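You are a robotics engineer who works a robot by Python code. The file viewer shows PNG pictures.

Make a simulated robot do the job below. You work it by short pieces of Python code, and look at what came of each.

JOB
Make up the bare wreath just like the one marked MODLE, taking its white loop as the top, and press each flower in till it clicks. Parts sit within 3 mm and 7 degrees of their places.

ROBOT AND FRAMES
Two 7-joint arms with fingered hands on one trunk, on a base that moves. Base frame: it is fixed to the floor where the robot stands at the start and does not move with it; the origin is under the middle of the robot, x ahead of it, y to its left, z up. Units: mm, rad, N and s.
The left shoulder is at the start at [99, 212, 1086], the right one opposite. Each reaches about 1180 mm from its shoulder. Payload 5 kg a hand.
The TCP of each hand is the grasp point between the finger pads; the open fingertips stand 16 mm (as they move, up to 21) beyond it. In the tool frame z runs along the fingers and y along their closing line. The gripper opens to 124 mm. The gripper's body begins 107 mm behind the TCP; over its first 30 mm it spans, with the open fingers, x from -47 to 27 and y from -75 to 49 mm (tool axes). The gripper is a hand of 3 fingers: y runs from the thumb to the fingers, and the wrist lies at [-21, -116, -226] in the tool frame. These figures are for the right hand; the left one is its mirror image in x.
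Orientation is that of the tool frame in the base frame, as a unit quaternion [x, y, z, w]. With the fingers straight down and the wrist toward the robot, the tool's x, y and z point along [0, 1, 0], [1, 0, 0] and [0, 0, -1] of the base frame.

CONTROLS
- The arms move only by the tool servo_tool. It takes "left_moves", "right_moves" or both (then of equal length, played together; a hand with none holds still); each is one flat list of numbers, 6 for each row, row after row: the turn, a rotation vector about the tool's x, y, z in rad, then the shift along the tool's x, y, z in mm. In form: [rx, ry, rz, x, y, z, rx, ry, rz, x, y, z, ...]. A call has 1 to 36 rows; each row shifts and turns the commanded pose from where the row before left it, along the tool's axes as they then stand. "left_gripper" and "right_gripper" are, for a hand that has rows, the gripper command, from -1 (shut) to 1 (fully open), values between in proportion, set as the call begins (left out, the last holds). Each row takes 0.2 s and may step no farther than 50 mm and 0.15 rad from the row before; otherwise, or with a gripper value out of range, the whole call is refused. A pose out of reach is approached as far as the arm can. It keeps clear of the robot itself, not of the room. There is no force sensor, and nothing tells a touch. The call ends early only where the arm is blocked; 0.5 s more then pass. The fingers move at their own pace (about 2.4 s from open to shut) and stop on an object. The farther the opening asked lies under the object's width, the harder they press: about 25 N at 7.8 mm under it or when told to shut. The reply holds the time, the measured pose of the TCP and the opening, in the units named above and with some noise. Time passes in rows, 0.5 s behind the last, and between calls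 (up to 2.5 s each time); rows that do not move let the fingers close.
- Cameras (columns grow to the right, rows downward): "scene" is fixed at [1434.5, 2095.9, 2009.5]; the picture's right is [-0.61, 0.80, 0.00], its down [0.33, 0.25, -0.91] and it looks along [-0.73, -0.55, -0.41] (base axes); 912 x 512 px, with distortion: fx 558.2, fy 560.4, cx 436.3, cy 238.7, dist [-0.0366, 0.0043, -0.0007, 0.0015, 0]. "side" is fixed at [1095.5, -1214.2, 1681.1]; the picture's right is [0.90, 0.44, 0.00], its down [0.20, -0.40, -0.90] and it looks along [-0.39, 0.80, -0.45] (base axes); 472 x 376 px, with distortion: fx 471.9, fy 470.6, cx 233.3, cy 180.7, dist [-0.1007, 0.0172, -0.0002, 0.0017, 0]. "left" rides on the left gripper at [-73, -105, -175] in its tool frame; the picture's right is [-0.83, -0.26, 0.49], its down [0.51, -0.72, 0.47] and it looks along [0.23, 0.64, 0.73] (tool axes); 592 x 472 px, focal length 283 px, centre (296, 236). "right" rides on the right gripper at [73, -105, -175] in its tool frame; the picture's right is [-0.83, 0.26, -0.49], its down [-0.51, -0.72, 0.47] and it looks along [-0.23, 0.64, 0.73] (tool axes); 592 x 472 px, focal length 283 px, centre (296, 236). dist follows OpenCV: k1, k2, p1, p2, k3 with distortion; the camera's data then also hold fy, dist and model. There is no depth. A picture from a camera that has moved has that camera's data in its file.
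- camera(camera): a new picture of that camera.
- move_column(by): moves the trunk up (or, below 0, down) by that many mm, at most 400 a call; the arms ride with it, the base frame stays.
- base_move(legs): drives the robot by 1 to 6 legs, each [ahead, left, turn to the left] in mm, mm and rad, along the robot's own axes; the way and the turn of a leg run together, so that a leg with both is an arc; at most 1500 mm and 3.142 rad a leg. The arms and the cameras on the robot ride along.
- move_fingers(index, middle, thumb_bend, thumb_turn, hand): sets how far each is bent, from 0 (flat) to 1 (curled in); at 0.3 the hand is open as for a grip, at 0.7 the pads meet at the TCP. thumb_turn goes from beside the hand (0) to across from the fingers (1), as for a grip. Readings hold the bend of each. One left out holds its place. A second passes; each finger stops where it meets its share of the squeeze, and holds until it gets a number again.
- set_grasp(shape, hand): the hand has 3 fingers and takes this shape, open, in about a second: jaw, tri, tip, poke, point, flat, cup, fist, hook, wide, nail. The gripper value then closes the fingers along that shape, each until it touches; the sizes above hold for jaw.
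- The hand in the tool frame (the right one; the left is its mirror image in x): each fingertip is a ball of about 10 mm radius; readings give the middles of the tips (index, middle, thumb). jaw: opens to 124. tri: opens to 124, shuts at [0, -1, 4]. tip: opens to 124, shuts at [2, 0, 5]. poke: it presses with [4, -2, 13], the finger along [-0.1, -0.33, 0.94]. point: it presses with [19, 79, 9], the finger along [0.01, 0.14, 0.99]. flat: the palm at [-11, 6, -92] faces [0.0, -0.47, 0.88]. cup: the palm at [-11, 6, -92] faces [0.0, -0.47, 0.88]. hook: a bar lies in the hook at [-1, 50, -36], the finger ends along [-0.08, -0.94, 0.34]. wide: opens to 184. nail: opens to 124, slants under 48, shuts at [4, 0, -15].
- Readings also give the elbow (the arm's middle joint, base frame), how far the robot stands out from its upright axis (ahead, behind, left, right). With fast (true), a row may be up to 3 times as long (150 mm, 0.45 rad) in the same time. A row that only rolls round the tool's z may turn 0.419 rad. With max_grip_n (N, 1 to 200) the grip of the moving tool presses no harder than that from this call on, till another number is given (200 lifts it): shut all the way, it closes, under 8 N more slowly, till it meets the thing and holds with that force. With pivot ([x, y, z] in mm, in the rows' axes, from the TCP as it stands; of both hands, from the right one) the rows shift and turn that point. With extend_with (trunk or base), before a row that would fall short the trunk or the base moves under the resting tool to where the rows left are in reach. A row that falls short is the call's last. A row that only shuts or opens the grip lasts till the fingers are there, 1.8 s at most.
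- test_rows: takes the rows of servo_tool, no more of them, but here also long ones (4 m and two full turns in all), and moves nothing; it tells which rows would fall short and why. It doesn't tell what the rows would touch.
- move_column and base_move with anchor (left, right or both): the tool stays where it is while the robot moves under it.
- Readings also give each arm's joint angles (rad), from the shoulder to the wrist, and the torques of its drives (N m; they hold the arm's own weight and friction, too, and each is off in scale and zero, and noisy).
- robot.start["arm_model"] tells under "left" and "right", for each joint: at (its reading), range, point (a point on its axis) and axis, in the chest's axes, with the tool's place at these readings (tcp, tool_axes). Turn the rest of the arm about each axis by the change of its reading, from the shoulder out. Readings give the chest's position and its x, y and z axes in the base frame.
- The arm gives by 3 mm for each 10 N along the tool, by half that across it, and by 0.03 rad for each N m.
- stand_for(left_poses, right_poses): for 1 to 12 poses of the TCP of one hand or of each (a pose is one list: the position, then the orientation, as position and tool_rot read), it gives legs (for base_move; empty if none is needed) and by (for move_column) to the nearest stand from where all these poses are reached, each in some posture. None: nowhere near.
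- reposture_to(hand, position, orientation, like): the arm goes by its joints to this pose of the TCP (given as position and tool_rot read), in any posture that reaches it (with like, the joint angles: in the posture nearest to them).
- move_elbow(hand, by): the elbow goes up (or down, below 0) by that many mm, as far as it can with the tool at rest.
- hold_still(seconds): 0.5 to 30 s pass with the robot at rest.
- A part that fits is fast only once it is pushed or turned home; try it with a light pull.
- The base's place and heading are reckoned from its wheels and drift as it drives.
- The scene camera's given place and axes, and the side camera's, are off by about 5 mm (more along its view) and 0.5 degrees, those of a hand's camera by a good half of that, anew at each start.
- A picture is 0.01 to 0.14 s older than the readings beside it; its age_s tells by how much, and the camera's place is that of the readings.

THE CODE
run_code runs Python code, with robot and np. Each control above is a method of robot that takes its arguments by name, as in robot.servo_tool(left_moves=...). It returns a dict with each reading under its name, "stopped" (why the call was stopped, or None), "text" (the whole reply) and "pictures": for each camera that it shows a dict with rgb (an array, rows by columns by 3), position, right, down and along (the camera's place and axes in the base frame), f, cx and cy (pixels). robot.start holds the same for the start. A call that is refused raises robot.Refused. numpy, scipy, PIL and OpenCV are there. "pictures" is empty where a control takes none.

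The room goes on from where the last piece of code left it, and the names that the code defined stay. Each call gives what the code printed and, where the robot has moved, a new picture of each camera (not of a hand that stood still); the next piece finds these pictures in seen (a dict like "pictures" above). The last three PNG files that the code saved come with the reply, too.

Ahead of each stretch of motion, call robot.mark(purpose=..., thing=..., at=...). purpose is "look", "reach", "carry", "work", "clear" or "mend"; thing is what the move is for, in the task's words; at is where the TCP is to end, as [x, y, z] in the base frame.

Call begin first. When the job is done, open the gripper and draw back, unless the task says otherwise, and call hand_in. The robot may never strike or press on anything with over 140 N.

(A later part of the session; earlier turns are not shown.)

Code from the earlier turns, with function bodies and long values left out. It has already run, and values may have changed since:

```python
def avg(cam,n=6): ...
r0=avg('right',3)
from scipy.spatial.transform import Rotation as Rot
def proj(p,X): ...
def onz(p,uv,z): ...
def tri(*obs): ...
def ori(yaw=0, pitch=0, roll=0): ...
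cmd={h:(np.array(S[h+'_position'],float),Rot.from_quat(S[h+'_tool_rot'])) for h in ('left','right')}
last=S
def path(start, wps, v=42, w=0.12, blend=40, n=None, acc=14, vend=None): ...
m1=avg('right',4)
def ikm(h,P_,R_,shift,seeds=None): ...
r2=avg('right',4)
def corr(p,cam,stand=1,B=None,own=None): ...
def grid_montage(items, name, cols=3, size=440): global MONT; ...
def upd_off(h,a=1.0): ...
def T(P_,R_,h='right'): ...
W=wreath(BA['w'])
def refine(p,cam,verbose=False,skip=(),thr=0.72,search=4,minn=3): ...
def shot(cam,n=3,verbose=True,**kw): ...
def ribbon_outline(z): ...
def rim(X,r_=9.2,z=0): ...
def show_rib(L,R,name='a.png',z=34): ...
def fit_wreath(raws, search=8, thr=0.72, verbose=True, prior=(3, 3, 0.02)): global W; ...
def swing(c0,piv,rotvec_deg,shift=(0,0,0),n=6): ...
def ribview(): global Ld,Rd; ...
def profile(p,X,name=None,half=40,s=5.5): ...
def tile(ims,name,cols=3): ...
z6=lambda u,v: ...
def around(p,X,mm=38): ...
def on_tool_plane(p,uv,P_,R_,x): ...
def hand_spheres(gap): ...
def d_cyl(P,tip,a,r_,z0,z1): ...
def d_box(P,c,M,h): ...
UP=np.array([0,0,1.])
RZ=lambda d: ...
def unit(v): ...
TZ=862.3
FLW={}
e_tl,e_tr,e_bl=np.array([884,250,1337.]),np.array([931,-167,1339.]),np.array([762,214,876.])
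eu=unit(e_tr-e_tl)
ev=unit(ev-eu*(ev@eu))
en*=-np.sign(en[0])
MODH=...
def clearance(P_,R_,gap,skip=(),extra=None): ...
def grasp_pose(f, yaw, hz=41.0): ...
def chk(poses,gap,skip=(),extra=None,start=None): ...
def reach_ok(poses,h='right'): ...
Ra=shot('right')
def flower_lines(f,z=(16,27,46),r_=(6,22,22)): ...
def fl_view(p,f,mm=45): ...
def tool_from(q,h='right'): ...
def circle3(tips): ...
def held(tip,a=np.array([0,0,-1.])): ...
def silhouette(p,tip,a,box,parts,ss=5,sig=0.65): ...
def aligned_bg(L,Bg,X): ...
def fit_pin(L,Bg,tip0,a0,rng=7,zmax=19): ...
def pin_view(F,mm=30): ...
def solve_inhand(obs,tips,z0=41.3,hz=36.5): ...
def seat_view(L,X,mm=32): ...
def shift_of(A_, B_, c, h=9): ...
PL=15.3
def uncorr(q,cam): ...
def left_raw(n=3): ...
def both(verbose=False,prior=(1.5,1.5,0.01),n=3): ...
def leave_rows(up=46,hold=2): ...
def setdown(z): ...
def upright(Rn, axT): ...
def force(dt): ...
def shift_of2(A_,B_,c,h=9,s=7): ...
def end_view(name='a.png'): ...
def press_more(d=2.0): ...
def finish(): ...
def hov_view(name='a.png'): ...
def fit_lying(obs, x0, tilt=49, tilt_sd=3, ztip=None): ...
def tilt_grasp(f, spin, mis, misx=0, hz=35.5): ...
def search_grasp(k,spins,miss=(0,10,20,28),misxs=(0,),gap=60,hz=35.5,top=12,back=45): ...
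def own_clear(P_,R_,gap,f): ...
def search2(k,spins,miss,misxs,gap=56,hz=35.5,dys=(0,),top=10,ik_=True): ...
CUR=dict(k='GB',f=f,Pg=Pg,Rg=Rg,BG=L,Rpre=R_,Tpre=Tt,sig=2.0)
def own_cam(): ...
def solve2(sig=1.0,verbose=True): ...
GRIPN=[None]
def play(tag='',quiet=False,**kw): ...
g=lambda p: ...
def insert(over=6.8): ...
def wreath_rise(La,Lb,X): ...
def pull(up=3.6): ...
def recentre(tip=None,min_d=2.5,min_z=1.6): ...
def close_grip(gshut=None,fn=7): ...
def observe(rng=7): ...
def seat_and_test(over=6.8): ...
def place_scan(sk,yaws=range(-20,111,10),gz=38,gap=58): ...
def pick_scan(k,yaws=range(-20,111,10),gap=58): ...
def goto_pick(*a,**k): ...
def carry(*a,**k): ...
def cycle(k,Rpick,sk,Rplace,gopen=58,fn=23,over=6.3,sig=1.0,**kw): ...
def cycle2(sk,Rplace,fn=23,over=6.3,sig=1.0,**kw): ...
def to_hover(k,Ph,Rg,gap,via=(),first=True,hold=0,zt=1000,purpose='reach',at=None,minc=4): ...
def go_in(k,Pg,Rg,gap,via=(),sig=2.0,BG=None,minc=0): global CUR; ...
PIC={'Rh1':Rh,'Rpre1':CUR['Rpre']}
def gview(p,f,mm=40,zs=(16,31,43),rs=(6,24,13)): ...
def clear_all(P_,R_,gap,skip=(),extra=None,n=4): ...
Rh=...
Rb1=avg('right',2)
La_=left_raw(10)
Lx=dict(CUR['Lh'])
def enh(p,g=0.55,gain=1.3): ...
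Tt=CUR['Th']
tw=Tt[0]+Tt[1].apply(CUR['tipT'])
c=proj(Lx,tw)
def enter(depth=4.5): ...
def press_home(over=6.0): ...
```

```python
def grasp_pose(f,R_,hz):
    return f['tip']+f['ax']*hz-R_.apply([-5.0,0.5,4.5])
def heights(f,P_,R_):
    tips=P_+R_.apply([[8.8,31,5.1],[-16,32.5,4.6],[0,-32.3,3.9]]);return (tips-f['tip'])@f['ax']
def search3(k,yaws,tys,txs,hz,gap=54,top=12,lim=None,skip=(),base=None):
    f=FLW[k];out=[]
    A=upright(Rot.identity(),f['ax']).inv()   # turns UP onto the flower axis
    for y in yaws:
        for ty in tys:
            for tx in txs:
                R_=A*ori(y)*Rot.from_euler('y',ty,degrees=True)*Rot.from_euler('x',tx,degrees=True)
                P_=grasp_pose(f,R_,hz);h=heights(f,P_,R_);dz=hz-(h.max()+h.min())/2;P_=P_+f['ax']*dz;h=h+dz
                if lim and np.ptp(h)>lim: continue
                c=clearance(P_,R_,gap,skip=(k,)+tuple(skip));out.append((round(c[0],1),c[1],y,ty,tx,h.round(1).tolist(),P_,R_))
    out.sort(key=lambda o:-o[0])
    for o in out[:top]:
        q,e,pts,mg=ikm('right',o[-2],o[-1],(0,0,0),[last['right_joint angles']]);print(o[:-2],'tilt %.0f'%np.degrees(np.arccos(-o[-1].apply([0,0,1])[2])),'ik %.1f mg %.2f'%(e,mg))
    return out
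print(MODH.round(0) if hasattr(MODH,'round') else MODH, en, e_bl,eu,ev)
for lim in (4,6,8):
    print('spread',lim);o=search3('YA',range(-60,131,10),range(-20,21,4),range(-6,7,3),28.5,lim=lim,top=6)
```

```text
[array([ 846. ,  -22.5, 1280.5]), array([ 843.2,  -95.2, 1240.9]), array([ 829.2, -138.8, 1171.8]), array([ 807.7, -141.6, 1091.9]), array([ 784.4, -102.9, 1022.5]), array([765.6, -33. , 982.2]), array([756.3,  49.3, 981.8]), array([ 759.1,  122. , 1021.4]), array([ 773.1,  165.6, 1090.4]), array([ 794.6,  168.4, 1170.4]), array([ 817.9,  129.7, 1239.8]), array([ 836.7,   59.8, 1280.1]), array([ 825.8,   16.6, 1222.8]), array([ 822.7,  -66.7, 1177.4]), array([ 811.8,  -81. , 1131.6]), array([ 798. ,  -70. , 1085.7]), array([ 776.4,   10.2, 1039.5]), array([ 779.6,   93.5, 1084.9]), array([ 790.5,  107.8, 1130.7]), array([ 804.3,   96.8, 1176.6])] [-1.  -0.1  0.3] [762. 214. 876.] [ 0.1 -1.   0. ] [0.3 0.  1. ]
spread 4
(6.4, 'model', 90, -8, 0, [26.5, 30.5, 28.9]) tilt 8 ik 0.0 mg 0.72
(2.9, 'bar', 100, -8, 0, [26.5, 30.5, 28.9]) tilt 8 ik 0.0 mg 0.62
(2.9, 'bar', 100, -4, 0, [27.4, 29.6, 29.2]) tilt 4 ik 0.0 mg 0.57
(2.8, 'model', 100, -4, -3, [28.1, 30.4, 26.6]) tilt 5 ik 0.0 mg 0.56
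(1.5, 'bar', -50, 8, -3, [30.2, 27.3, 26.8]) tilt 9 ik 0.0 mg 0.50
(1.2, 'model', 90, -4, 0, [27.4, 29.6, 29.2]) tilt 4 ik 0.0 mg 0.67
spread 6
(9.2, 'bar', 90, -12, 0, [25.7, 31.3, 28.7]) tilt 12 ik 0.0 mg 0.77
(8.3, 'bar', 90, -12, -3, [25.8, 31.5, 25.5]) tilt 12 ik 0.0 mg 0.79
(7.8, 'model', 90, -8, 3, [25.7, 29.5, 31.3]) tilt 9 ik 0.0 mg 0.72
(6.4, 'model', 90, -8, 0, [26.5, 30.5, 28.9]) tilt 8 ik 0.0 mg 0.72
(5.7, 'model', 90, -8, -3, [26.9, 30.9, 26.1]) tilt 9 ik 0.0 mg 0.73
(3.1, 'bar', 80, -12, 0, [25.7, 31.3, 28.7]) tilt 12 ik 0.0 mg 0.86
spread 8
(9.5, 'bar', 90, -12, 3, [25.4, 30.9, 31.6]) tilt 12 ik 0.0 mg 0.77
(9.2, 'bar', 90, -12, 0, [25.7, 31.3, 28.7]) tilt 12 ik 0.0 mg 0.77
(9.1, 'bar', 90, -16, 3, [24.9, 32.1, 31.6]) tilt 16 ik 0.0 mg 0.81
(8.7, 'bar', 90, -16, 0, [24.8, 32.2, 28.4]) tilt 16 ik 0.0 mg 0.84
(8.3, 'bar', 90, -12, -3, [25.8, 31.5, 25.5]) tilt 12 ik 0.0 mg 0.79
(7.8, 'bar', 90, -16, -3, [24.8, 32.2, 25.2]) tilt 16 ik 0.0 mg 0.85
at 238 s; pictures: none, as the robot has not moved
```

```python
def views_of(X,dmax=900,extra={}):
    cands={k:v for k,v in globals().items() if isinstance(v,dict) and 'rgb' in v and 'position' in v}
    cands.update(PIC);cands.update(extra);out={}
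    for k,p in cands.items():
        d=X-np.array(p['position']);z=d@np.array(p['along'])
        if z>50:
            uv=proj(p,X);H_,W_=p['rgb'].shape[:2]
            if 0<uv[0]<W_ and 0<uv[1]<H_ and np.linalg.norm(d)<dmax and not any(np.linalg.norm(np.array(p['position'])-q['position'])<5 for q in out.values()):
                out[k]=p;print('  ',k,np.round(p['position']),'d %.0f'%np.linalg.norm(d),uv.round(),'dir',unit(d).round(2).tolist(),'raw' in p)
    return out
PIC['GCpre']=CUR['Rpre'];PIC['GCh']=Rh
X=FLW['YA']['tip']+UP*40
V=views_of(X)
grid_montage([around(p,X,32)+(proj(p,[X,X-UP*40]),) for p in V.values()],'a.png',cols=4,size=320)
```

```text
r0 [ 581.  -26. 1301.] d 428 [136. 279.] dir [0.33, 0.14, -0.93] False
   R_ [ 557.  504. 1112.] d 542 [500. 301.] dir [0.31, -0.87, -0.39] True
   m1 [ 391.   69. 1227.] d 466 [140. 315.] dir [0.71, -0.08, -0.7] False
   r2 [ 259.  365. 1226.] d 657 [293. 313.] dir [0.71, -0.51, -0.49] False
   Ra [ 488.   -8. 1089.] d 304 [418. 352.] dir [0.78, 0.14, -0.61] True
   Rp_ [ 634. -110. 1092.] d 254 [401. 290.] dir [0.35, 0.56, -0.75] True
   R2p [ 438.  452. 1114.] d 549 [535. 368.] dir [0.52, -0.76, -0.39] True
   R3p [ 435.  450. 1093.] d 542 [551. 363.] dir [0.53, -0.77, -0.35] True
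   Rg_ [ 374.  308. 1156.] d 512 [476. 358.] dir [0.68, -0.54, -0.5] True
   Rh [ 638. -109. 1129.] d 281 [377. 307.] dir [0.31, 0.51, -0.81] True
   Rnow [ 566.  521. 1079.] d 542 [492. 302.] dir [0.29, -0.9, -0.33] False
   Ra1 [ 633. -115. 1122.] d 280 [384. 300.] dir [0.32, 0.53, -0.79] False
   Rh1 [ 412. -131. 1101.] d 404 [ 95. 306.] dir [0.77, 0.41, -0.49] True
   Rpre1 [ 468.  -90. 1075.] d 332 [106. 304.] dir [0.77, 0.37, -0.52] True
at 238 s; pictures: a.png
```

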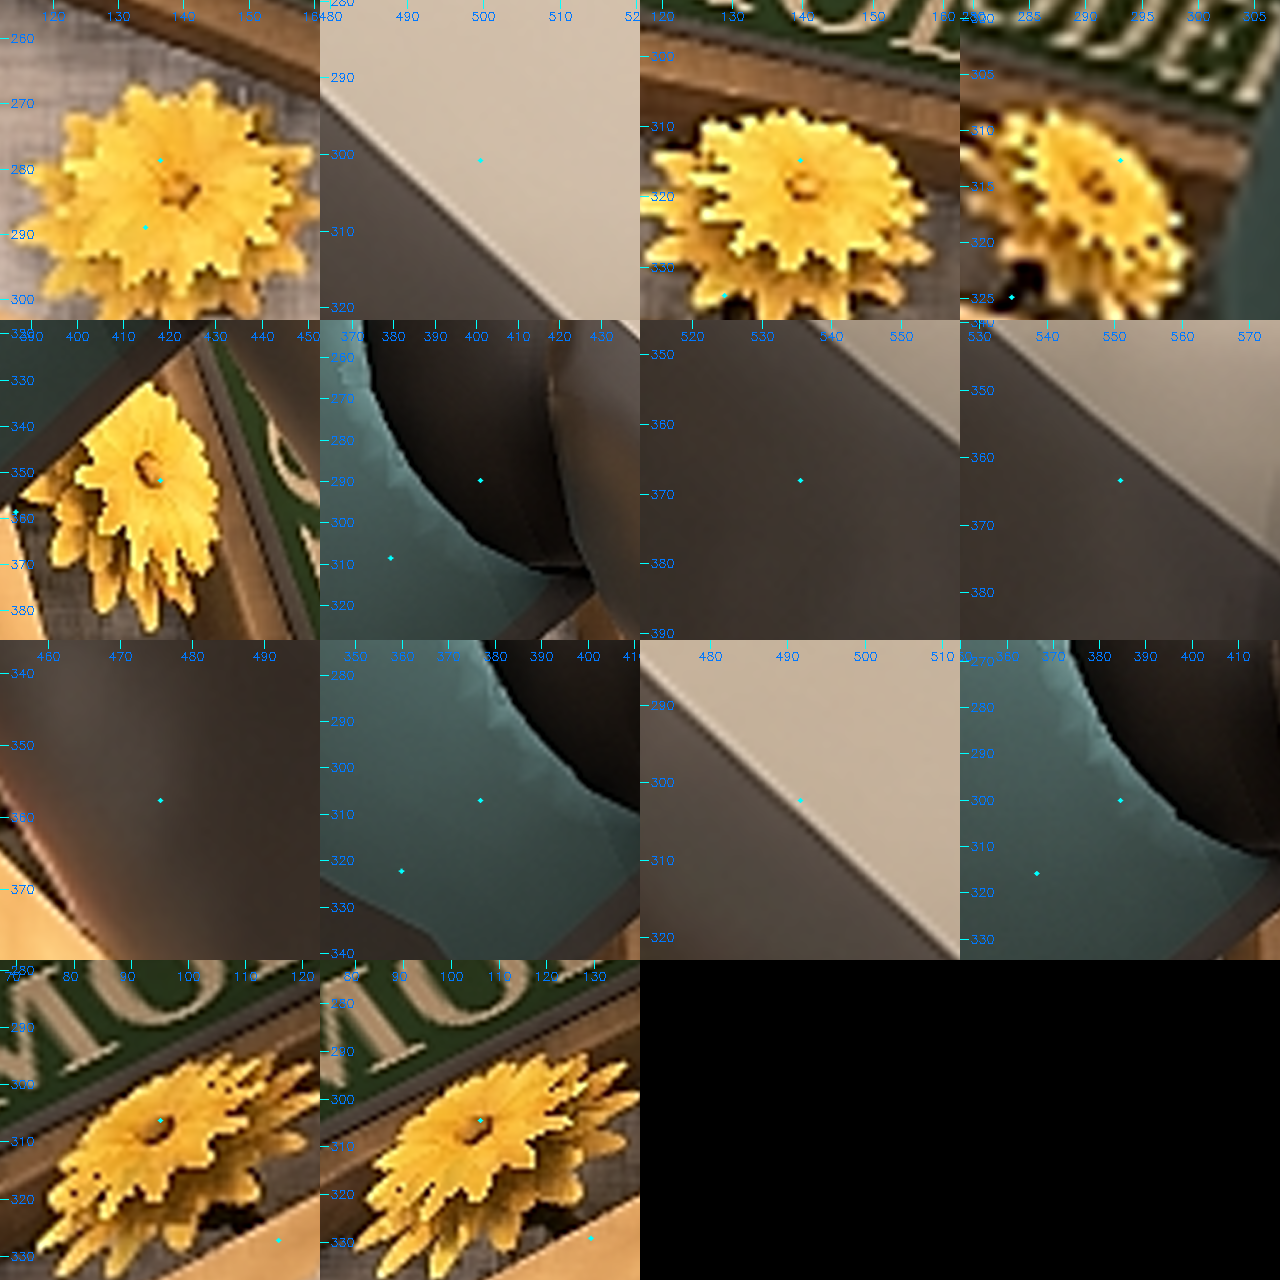

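```python
oc=own_cam()
for z in (36,38,40,42): print(z,proj(oc,np.array([-4.2,.3,32.4])+unit(np.array([-5.9,-.9,-57]))*z))
obs=[(Ra,(415.8,349.2)),(PIC['Rh1'],(94,307.2)),(PIC['Rpre1'],(104.5,305.8)),(corr(r0,'right',stand=0),(139,283)),(corr(m1,'right',stand=0),(140.2,318.3)),(corr(r2,'right',stand=0),(291.2,315))]
for p,uv in obs: print([onz(p,uv,TZ+z)[:2].round(1).tolist() for z in (36,38,40)])
print(tri(*obs))
```

```text
36 [305.5 303.8]
38 [307.2 303.1]
40 [308.8 302.5]
42 [310.5 301.8]
[[726.5, 36.0], [724.0, 35.6], [721.5, 35.1]]
[[729.1, 37.4], [725.9, 35.7], [722.8, 34.1]]
[[728.6, 37.2], [725.7, 35.8], [722.7, 34.3]]
[[725.3, 35.2], [724.6, 35.0], [723.9, 34.7]]
[[727.5, 36.5], [725.5, 36.7], [723.5, 36.9]]
[[725.8, 40.7], [723.0, 42.7], [720.2, 44.7]]
(array([727.7,  36.9, 897.6]), array([0.7, 1.3, 1. , 2.5, 0.5, 2.5]))
at 238 s; pictures: none, as the robot has not moved
```

```python
FLW['YA']['tip']=np.array([725.3,35.7,TZ])
def lean_grasp(k,yaw,ty,tx,hz):
    f=FLW[k];A=upright(Rot.identity(),f['ax']).inv()
    R_=A*ori(yaw)*Rot.from_euler('y',ty,degrees=True)*Rot.from_euler('x',tx,degrees=True)
    P_=grasp_pose(f,R_,hz);h=heights(f,P_,R_);return P_+f['ax']*(hz-(h.max()+h.min())/2),R_
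for y,ty in((90,-10),(92,-11),(90,-12),(88,-11)):
    Pg,Rg=lean_grasp('YA',y,ty,0,28.5);print(y,ty,clear_all(Pg,Rg,56,skip=('YA',)),heights(FLW['YA'],Pg,Rg))
Pg,Rg=lean_grasp('YA',91,-11,0,28.5)
Ph=Pg+np.array([-12,0,38.])
print(clear_all(Ph,Rg,56))
via=[(np.array([655,95,985.]),Rg)]
pre,top=leave_rows(max(985-cmd['right'][0][2],40),2);st=pre[-1]
pr=pre+path(st,[top]+via+[T(Ph,Rg)],blend=30,acc=24,vend=12)
c=chk(pr[len(pre):],56,start=st);print(len(pr),c)
if c[0]>8:
    finish()
    res=to_hover('YA',Ph,Rg,56,via=via,hold=2,zt=985,at=Pg)
    if res:
        Lh,Rh=res;X=FLW['YA']['tip']+UP*38
        print(tool_from(Rh)[0]-Ph)
        grid_montage([around(Rh,X,32)+(proj(Rh,[X,X-UP*38]),)],'a.png',cols=1,size=600)
```

```text
90 -10 [(8.6, 'model'), (11.0, 'bar'), (16.7, 'table'), (19.8, 'easel foot')] [26.1 30.9 28.8]
92 -11 [(10.1, 'bar'), (11.3, 'model'), (16.5, 'table'), (21.0, 'easel foot')] [25.9 31.1 28.7]
90 -12 [(11.0, 'bar'), (11.2, 'model'), (16.3, 'table'), (20.1, 'easel foot')] [25.7 31.3 28.7]
88 -11 [(8.5, 'model'), (9.7, 'bar'), (16.5, 'table'), (18.9, 'easel foot')] [25.9 31.1 28.7]
[(17.3, 'YA'), (20.0, 'model'), (29.4, 'bar'), (54.5, 'table')]
22 (17.8, 'YA', 17)
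YA rows 22 leave (18.2, 'ribbon', 3) clear (15.4, 'I8', 0) True flower px [[263.0, 321.0], [287.0, 314.0]]
right at [708.8  35.3 932.3] err [-0.1  0.6 -1.2] rot err(base,deg) [0.23, -0.13, 0.17] gap 56.7 t 243.7 stopped None
[299.0, -263.9, 1051.4] [2.068, 0.885, -1.199, 1.435, 1.932, -1.351, -1.127]
 wreath [576.9 549.6] 6.74 moved [ 0.7 -0.9]
[ 0.6 -1.3 -0.3]
at 244 s; pictures: scene, right, side, a.png
```

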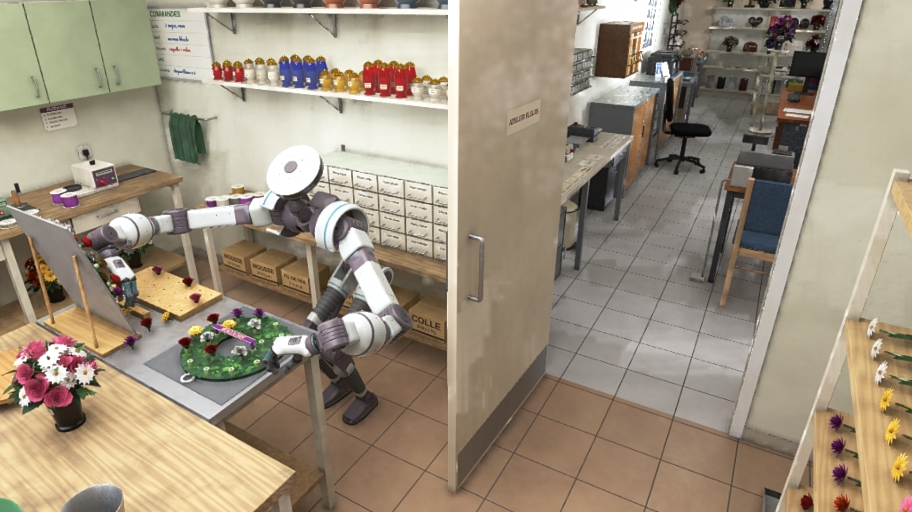

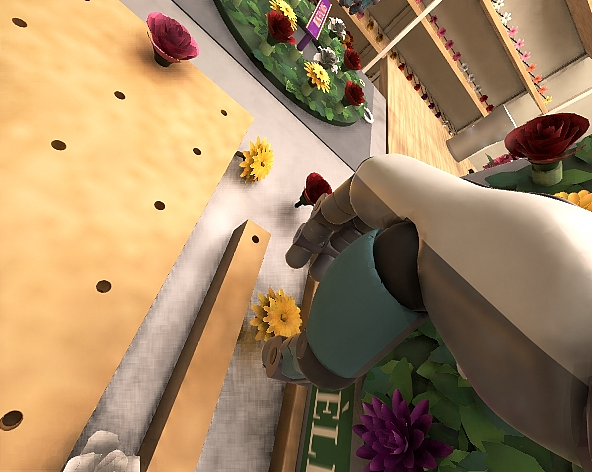

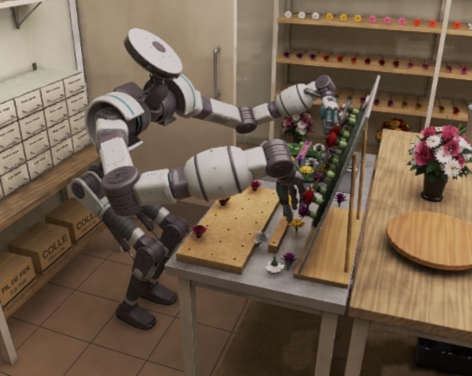

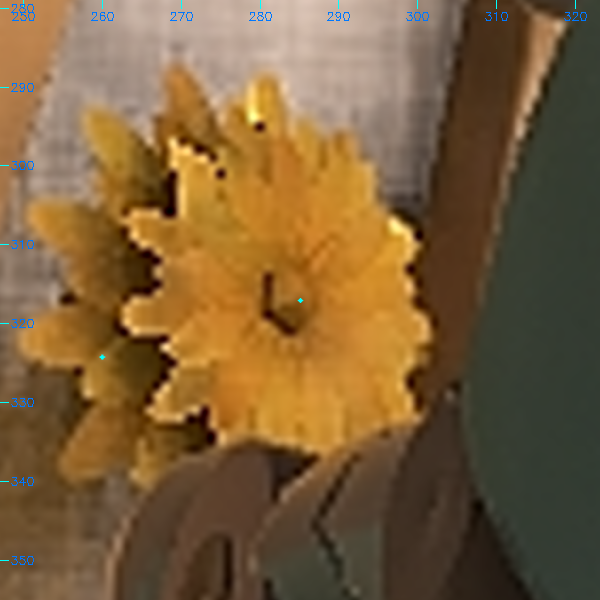

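```python
PIC['YAh']=Rh
X=onz(Rh,(284.5,317),TZ+38);print(X)
FLW['YA']['tip'][:2]=0.5*(FLW['YA']['tip'][:2]+X[:2])
Pg,Rg=lean_grasp('YA',91,-11,0,28.5)
ok=go_in('YA',Pg,Rg,56,sig=1.3,minc=4)
if ok:
    Rp_=CUR['Rpre'];X=FLW['YA']['tip']+UP*38
    print(last['right_fingertips'])
    Tt=CUR['Tpre'];tips=Tt[0]+Tt[1].apply(last['right_fingertips'])
    grid_montage([around(Rp_,X,45)+(proj(Rp_,[X,X-UP*38]),proj(Rp_,tips))],'a.png',cols=1,size=600)
```

```text
[724.7  35.4 900.3]
4 (9.9, 'model', 3) [10.4, 5.3, 5.7, 5.5]
 wreath [577.2 549.6] 6.75 moved [0.3 0. ]
off [-0.7  0.9  0.5] finger heights [26.3 31.2 29.5] [[8.4, 38.3, 5.3], [-14.9, 37.7, 5.1], [0.1, -39.6, 3.6]]
[[8.4, 38.3, 5.3], [-14.9, 37.7, 5.1], [0.1, -39.6, 3.6]]
at 245 s; pictures: scene, right, side, a.png
```

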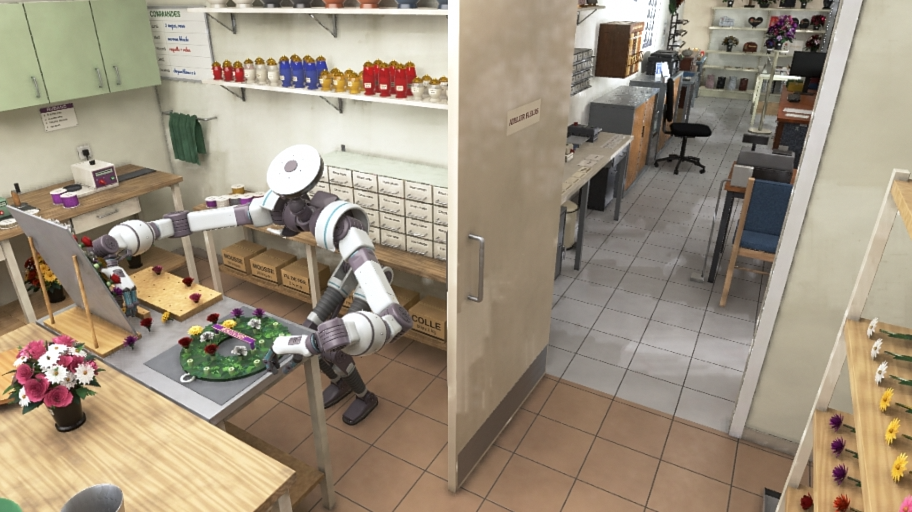

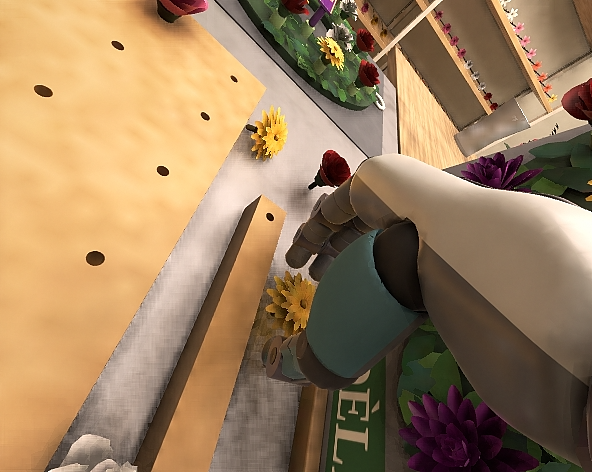

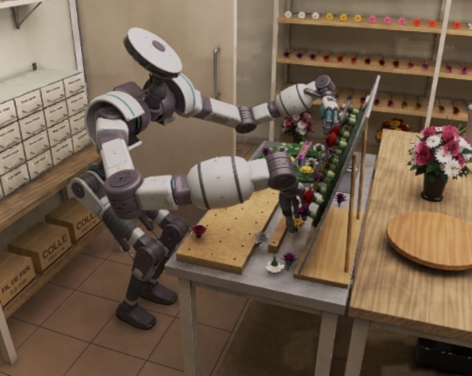

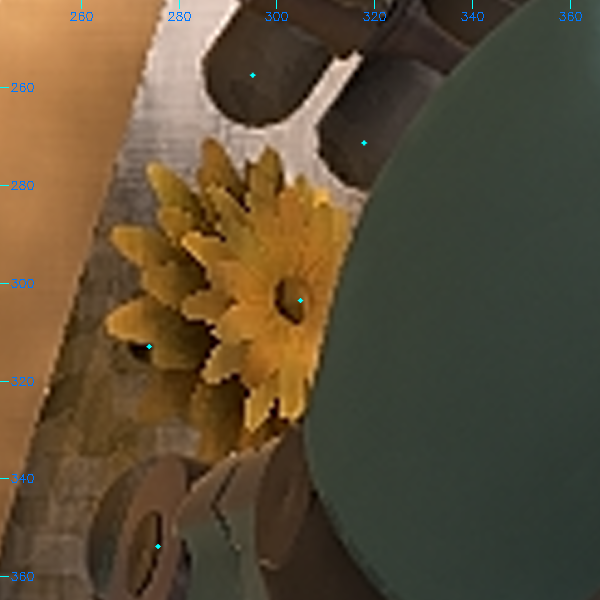

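```python
ok=close_grip(fn=10);print(ok)
f=dict(tip=CUR['Tg'][0]+CUR['Tg'][1].apply(CUR['tipT']),ax=CUR['Tg'][1].apply(CUR['axT']))
grid_montage([(enh(CUR['Rpre']),(292,303),42),(enh(CUR['Rgrip']),(292,303),42,proj(CUR['Rgrip'],[f['tip'],f['tip']+f['ax']*38]))],'a.png',cols=2,size=500)
```

```text
wreath [577.2 549.3] 6.75 moved [-0.  -0.3]
 gap 44.1 circle [-4.2 -1.7] 33.6 tip in tool [ 0.7 -0.8 33.2] tips [[8.9, 29.2, 5.3], [-14.3, 30.3, 4.6], [-0.7, -35.1, 3.1]] t 245.9
 in hand: tip [ 0.9 -1.  33.2] sd [1.2 1.1 1.3] axis*57 [-10.8  -1.3 -56.3] cost 0.4
 finger heights on flower [25.6 31.  29.8]
True
at 246 s; pictures: scene, right, side, a.png
```

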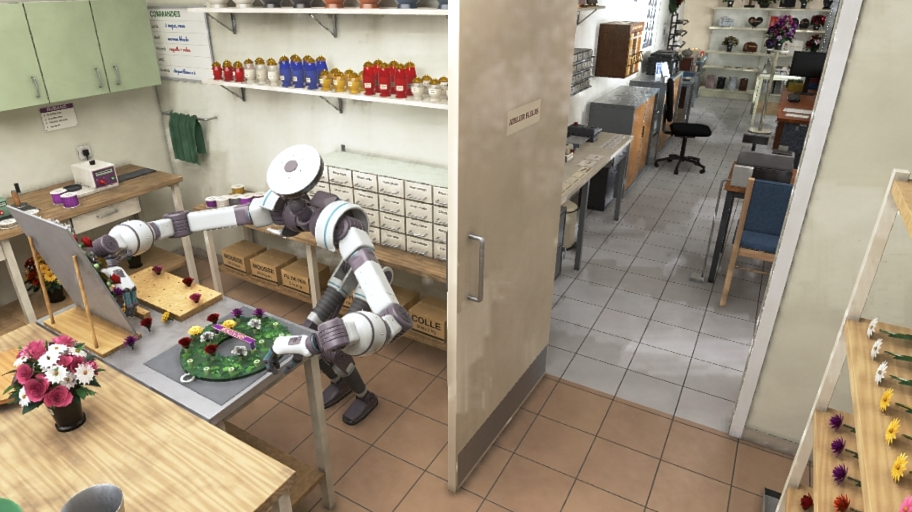

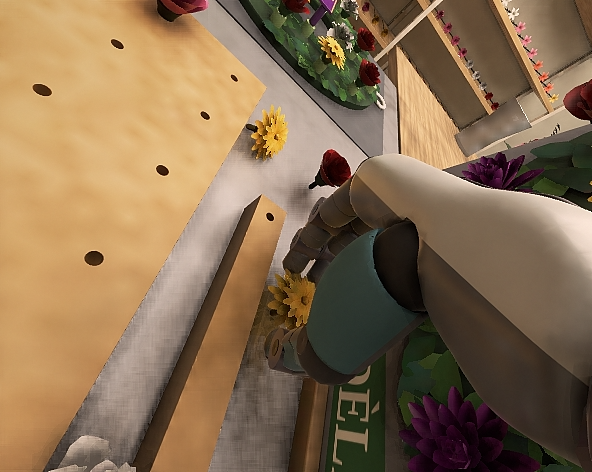

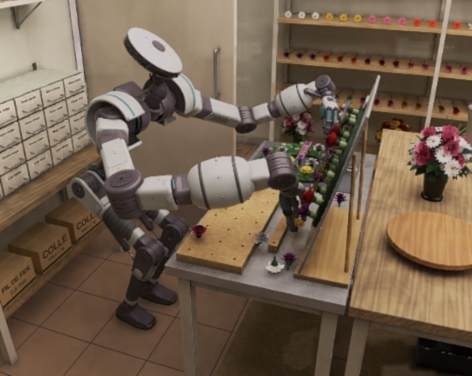

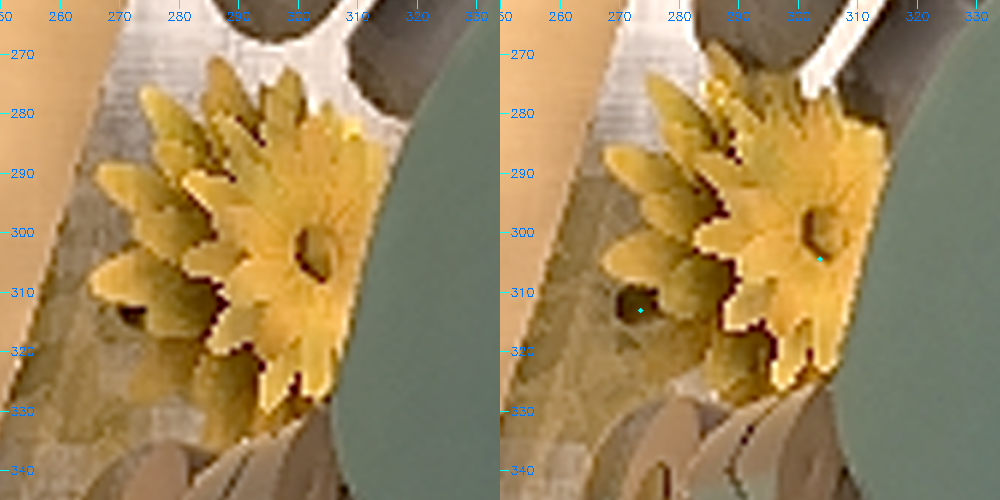

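```python
c0=cmd['right']
via=[(c0[0]+np.array([-16,0,46.]),c0[1]),(np.array([655,100,988.]),c0[1])]
GRIPN[0]=17
print(place_scan('I6',yaws=range(60,131,10),gz=33))
ok=carry('I6',ori(93),via=via,lift=(4,12,24),liftdir=(-0.2,0,1))
print(ok)
if 'Th' in CUR:
    Tt=CUR['Th'];tw=Tt[0]+Tt[1].apply(CUR['tipT']);aw=Tt[1].apply(CUR['axT']);F=dict(CUR['F']);F['L']=enh(F['L'])
    grid_montage([pin_view(F,22)+(proj(CUR['Lh'],rim(W['I6'])),),(enh(CUR['Rh']),(288,308),32,proj(CUR['Rh'],[tw,tw+aw*38]),proj(CUR['Rh'],rim(W['I6'])))],'a.png',cols=2,size=560)
```

```text
[3, 9, 15, 18, 23, 19, 11, 4]
I6 rows 23 clear (14.7, 'ribbon', 19) True
right at [515.3 627.5 931.6] err [ 0.9  0.6 -1.5] rot err(base,deg) [0.27, -0.26, -0.21] gap 42.7 t 251.0 stopped None
 gap 42.7 elbow [447.3, 81.1, 1099.5] q [2.215, 0.087, -1.438, 1.621, 1.468, -1.059, -0.12]
 wreath [576.3 550.2] 6.69 moved [-0.9  0.9]
 pin fit [  5.    0.8 -30.6] q 0.78 visible 2 head shift px [ 1.5 -0.1]
 in hand: tip [ 5.2 -1.9 31.7] sd [0.3 1.  0.7] axis*57 [-13.7   1.9 -55.6] cost 8.8
 tip - socket [-4.  -1.5  5.4] axis*57 [ 2.6  3.  57.2]
False
at 251 s; pictures: scene, right, side, a.png
```

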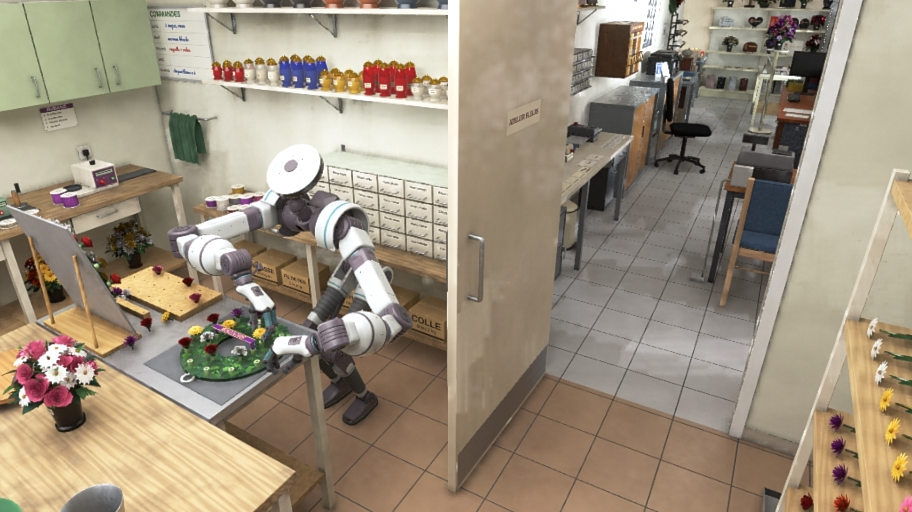

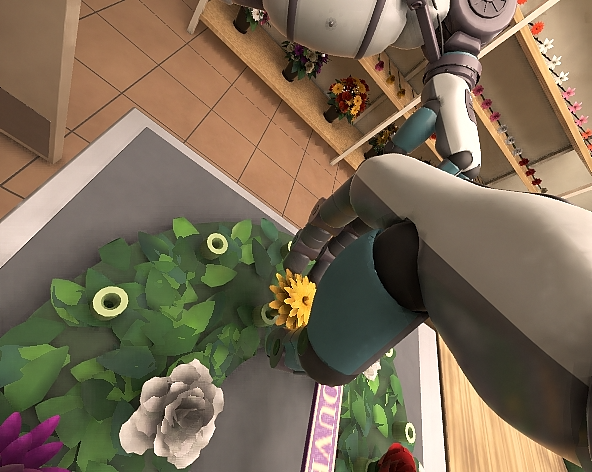

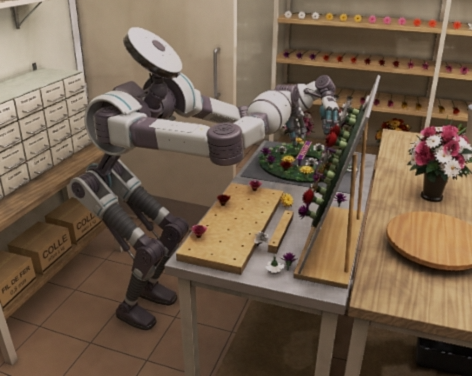

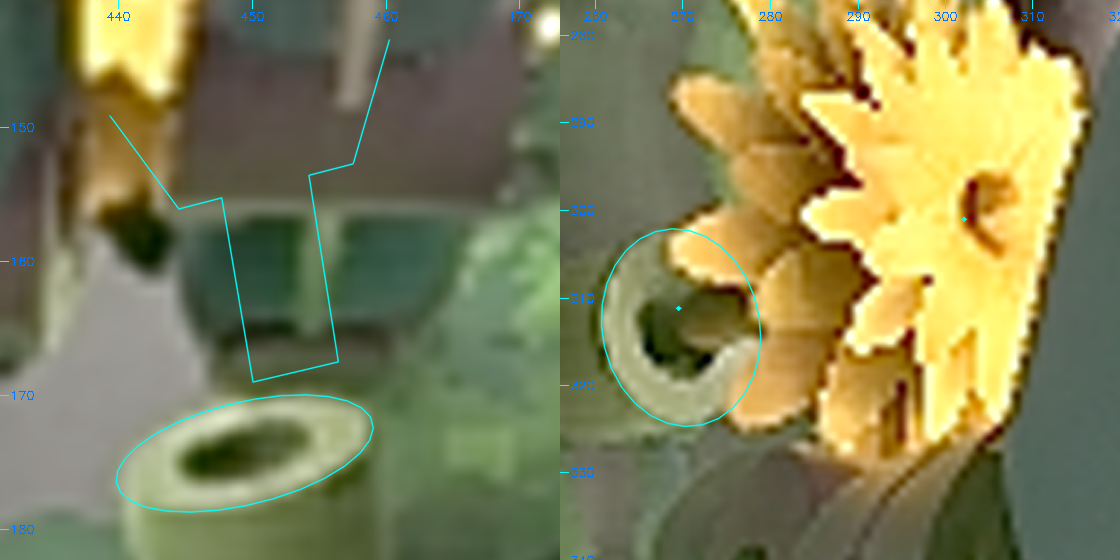

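```python
CUR['obs']=[];CUR['own']=[(np.array([273,312.3]),0,0.8),(np.array([305.3,299.7]),38,2.0)]
CUR['tipT'],CUR['axT']=solve2(sig=1.5)
Tt=CUR['Th'];print(last['right_fingertips'],'tip - socket',Tt[0]+Tt[1].apply(CUR['tipT'])-W['I6'],'axis',Tt[1].apply(CUR['axT'])*57.3)
print(proj(own_cam(),[CUR['tipT'],CUR['tipT']+38*CUR['axT']]))
if CUR['cost']<6:
    GRIPN[0]=20
    enter()
```

```text
in hand: tip [ 1.6 -1.1 32.3] sd [0.7 0.7 1.1] axis*57 [-10.5   0.7 -56.3] cost 1.6
[[8.9, 29.2, 5.3], [-15.0, 29.3, 5.3], [-0.7, -33.2, 3.3]] tip - socket [-0.4 -0.6  5.5] axis [-0.6  1.7 57.3]
[[273.2 312.4]
 [303.7 301.8]]
 wreath [576.  549.7] 6.72 moved [-0.3 -0.5]
 entered: tip - socket [ 0.6  0.3 -3.6] give 0.9 force [ 1.2  0.7 -2. ] slip [-0.3  0.1]
at 252 s; pictures: scene, right, side, a.png
```

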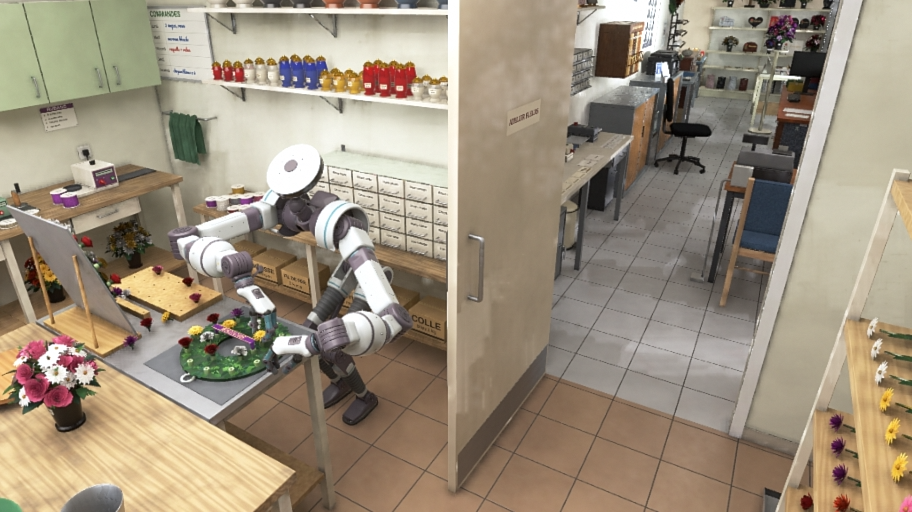

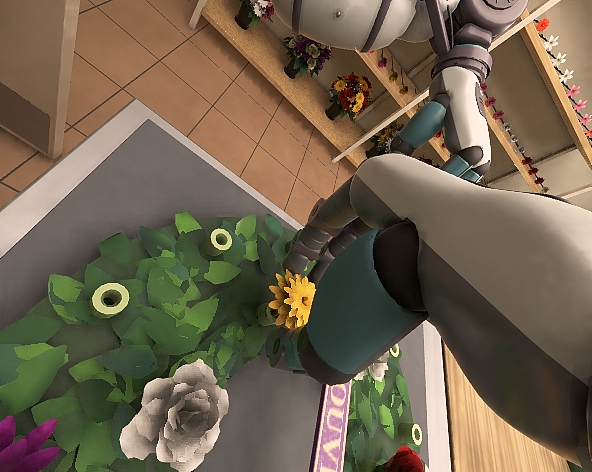

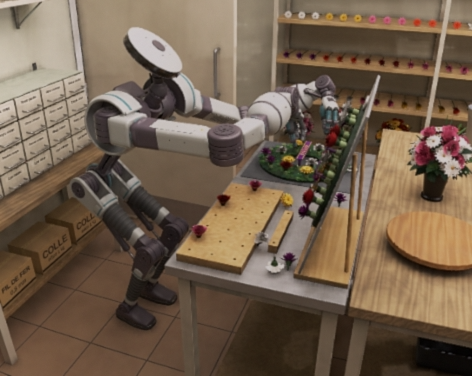

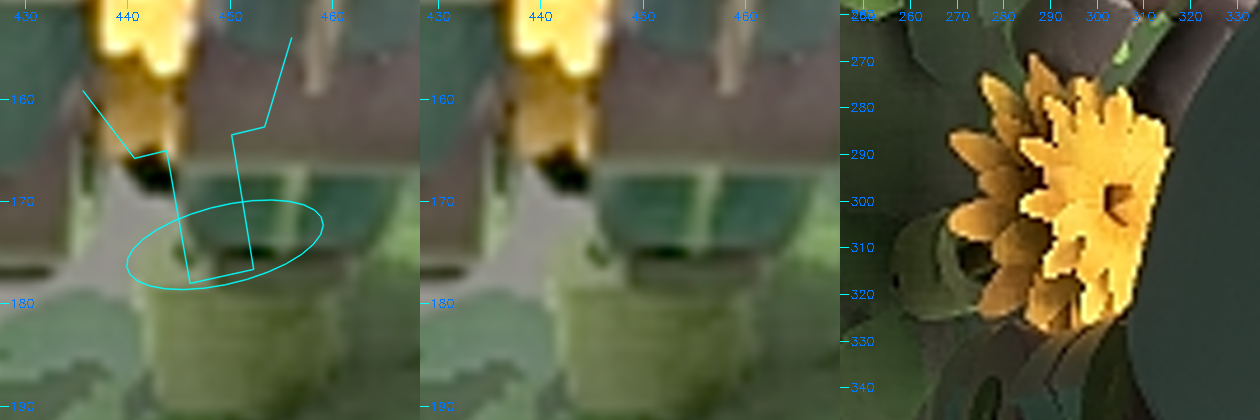

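```python
ok=press_home(6.0)
```

```text
wreath [576.7 549.3] 6.65 moved [ 0.7 -0.4]
 pressed: tip - socket [ -0.2   0.3 -14.2] give 7.1 force [0.8 0.3 9.4] gap 40.9 slip [-0.2  0.4]
 pull: flower rose 4.6 mm, wreath beside it rose 0.8 mm own view of wreath moved px [-3.1  0.8] force [ 1.6  0.8 -1.1]
 wreath near it rose 0.9 (17 patches)
fast
at 255 s; pictures: scene, right, side, a.png
```

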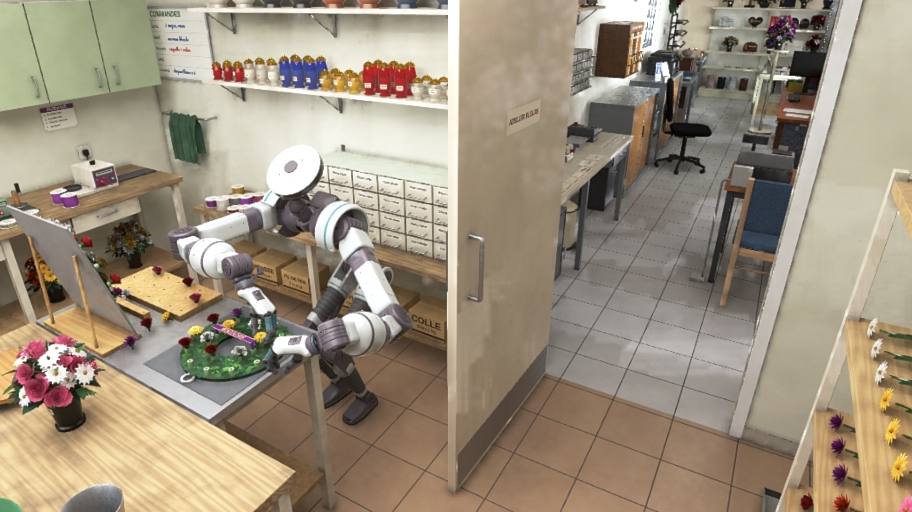

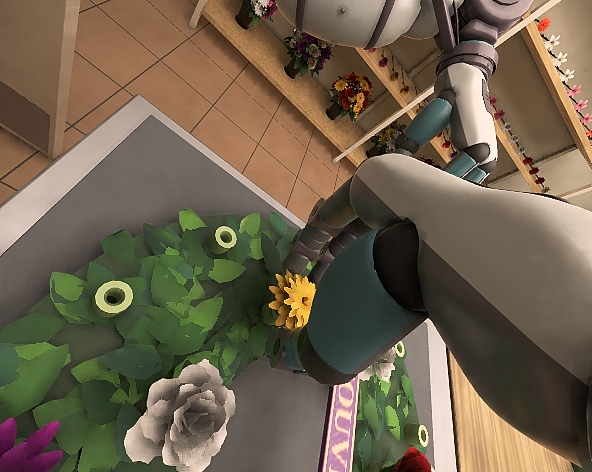

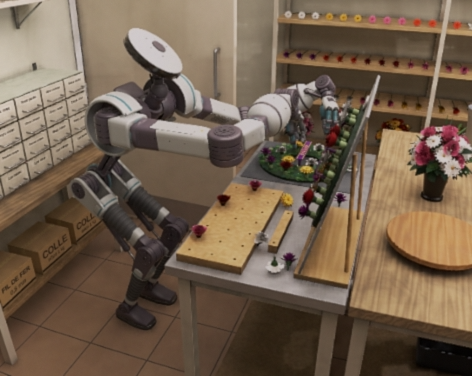

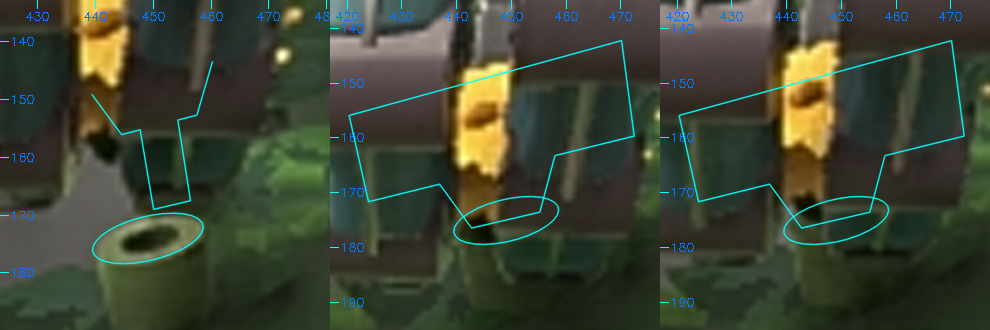

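```python
print([k for k in CUR])
Lp_,Lq_=CUR['Lp'],CUR['Lq'];Rq_=avg('right',4)
grid_montage([around(enh(Lp_,.5,1.5),W['I6']+UP*8,45),around(enh(Lq_,.5,1.5),W['I6']+UP*8,45),(enh(CUR['Rp'],.5,1.5),(290,308),45),(enh(Rq_,.5,1.5),(290,308),45)],'a.png',cols=2,size=520)
Tp=CUR['Tp'];print(clear_all(*Tp,41,skip=('sockets',)),clear_all(*Tp,41)); print(Tp[1].apply(CUR['axT'])*57.3, last['right_fingertips'])
```

```text
['k', 'f', 'Pg', 'Rg', 'BG', 'Rpre', 'Lpre', 'Tpre', 'sig', 'Tg', 'tip0', 'ax0', 'Rgrip', 'Lgrip', 'obs', 'cost', 'tipT', 'axT', 'sk', 'Th', 'Lh', 'Rh', 'F', 'own', 'zseat', 't0', 'ez0', 'Le', 'Re', 'Te', 'Lp', 'Rp', 'Tp', 'give', 'Lq']
[(19.4, 'ribbon'), (24.6, 'I5'), (31.5, 'table'), (54.5, 'I8')] [(14.3, 'sockets'), (19.4, 'ribbon'), (24.6, 'I5'), (31.5, 'table')]
[-1.1  1.9 57.3] [[9.8, 29.2, 5.3], [-15.6, 30.0, 4.4], [-1.4, -33.2, 3.6]]
at 255 s; pictures: a.png
```

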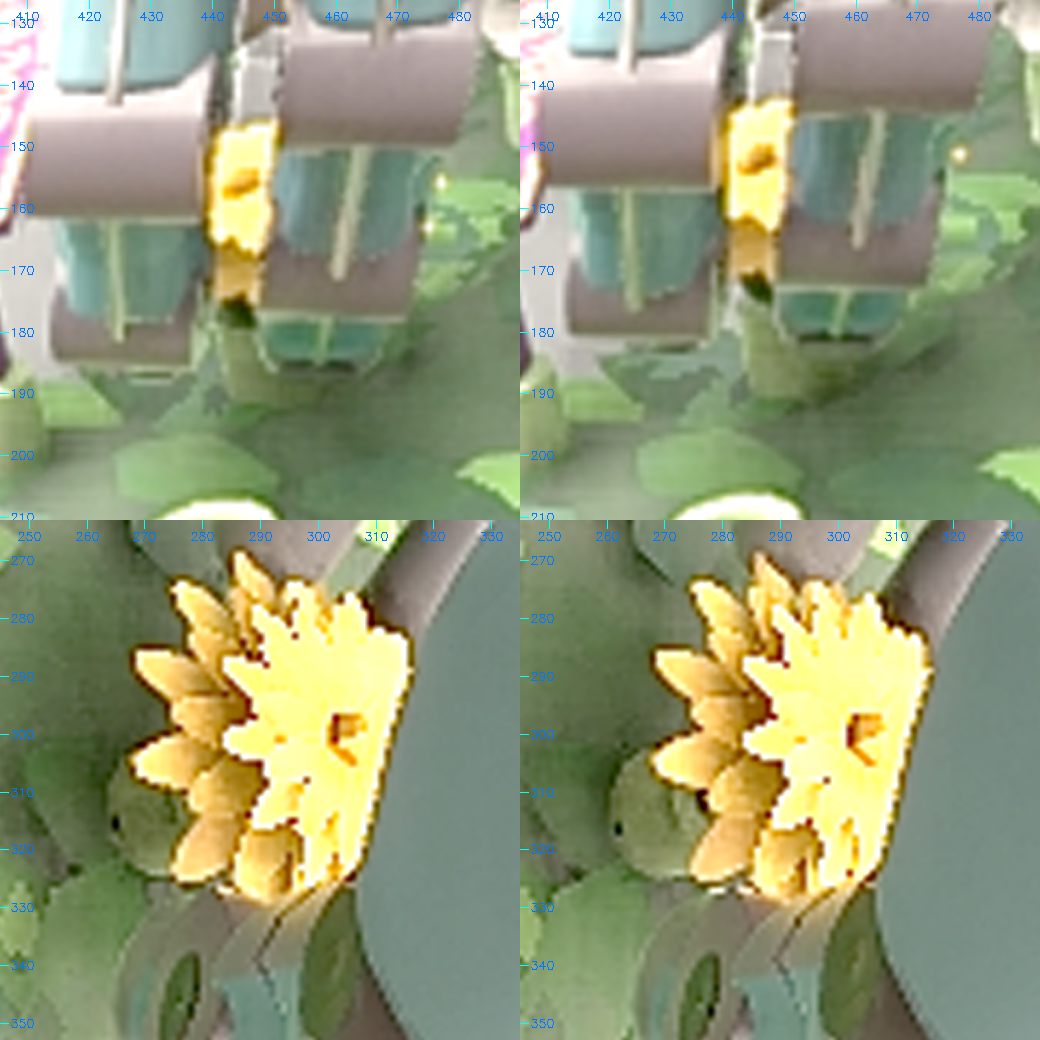

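```python
def repress(over,gn=None):
    sk=CUR['sk'];c0=cmd['right'];zs=CUR['zseat']
    if gn: GRIPN[0]=gn
    robot.mark(purpose='work',thing=CUR['f']['col']+' flower',at=np.r_[c0[0][:2],zs].tolist())
    r=play('press '+sk,quiet=True,right=[(np.r_[c0[0][:2],z],c0[1]) for z in (zs,zs-over*.5,zs-over*.85,zs-over)])
    L,R_=both();Tt=tool_from(R_);e=Tt[0]+Tt[1].apply(CUR['tipT'])-W[sk];CUR.update(Lp=L,Rp=R_,Tp=Tt)
    give=Tt[0][2]-cmd['right'][0][2]-CUR['ez0'];slip=shift_of2(CUR['Rh'],R_,(293,302),9);CUR['give']=give
    print(' pressed: tip - socket',e,'give %.1f'%give,'force',force(np.array(r['right_joint torques'])-CUR['t0']),'gap',r['right_finger_gap'],'slip',slip)
    return e
Lp_old=CUR['Lp']
e=repress(8.2,24)
grid_montage([around(enh(Lp_old,.5,1.5),W['I6']+UP*8,35),around(enh(CUR['Lp'],.5,1.5),W['I6']+UP*8,35)],'b.png',cols=2,size=450)
if e[2]<-15: print(pull())
```

```text
wreath [576.6 549.8] 6.73 moved [-0.1  0.5]
 pressed: tip - socket [ -0.5   0.3 -14.3] give 9.2 force [ 1.1 -0.7 12.3] gap 40.7 slip [-0.8  0.3]
at 255 s; pictures: scene, right, side, b.png
```

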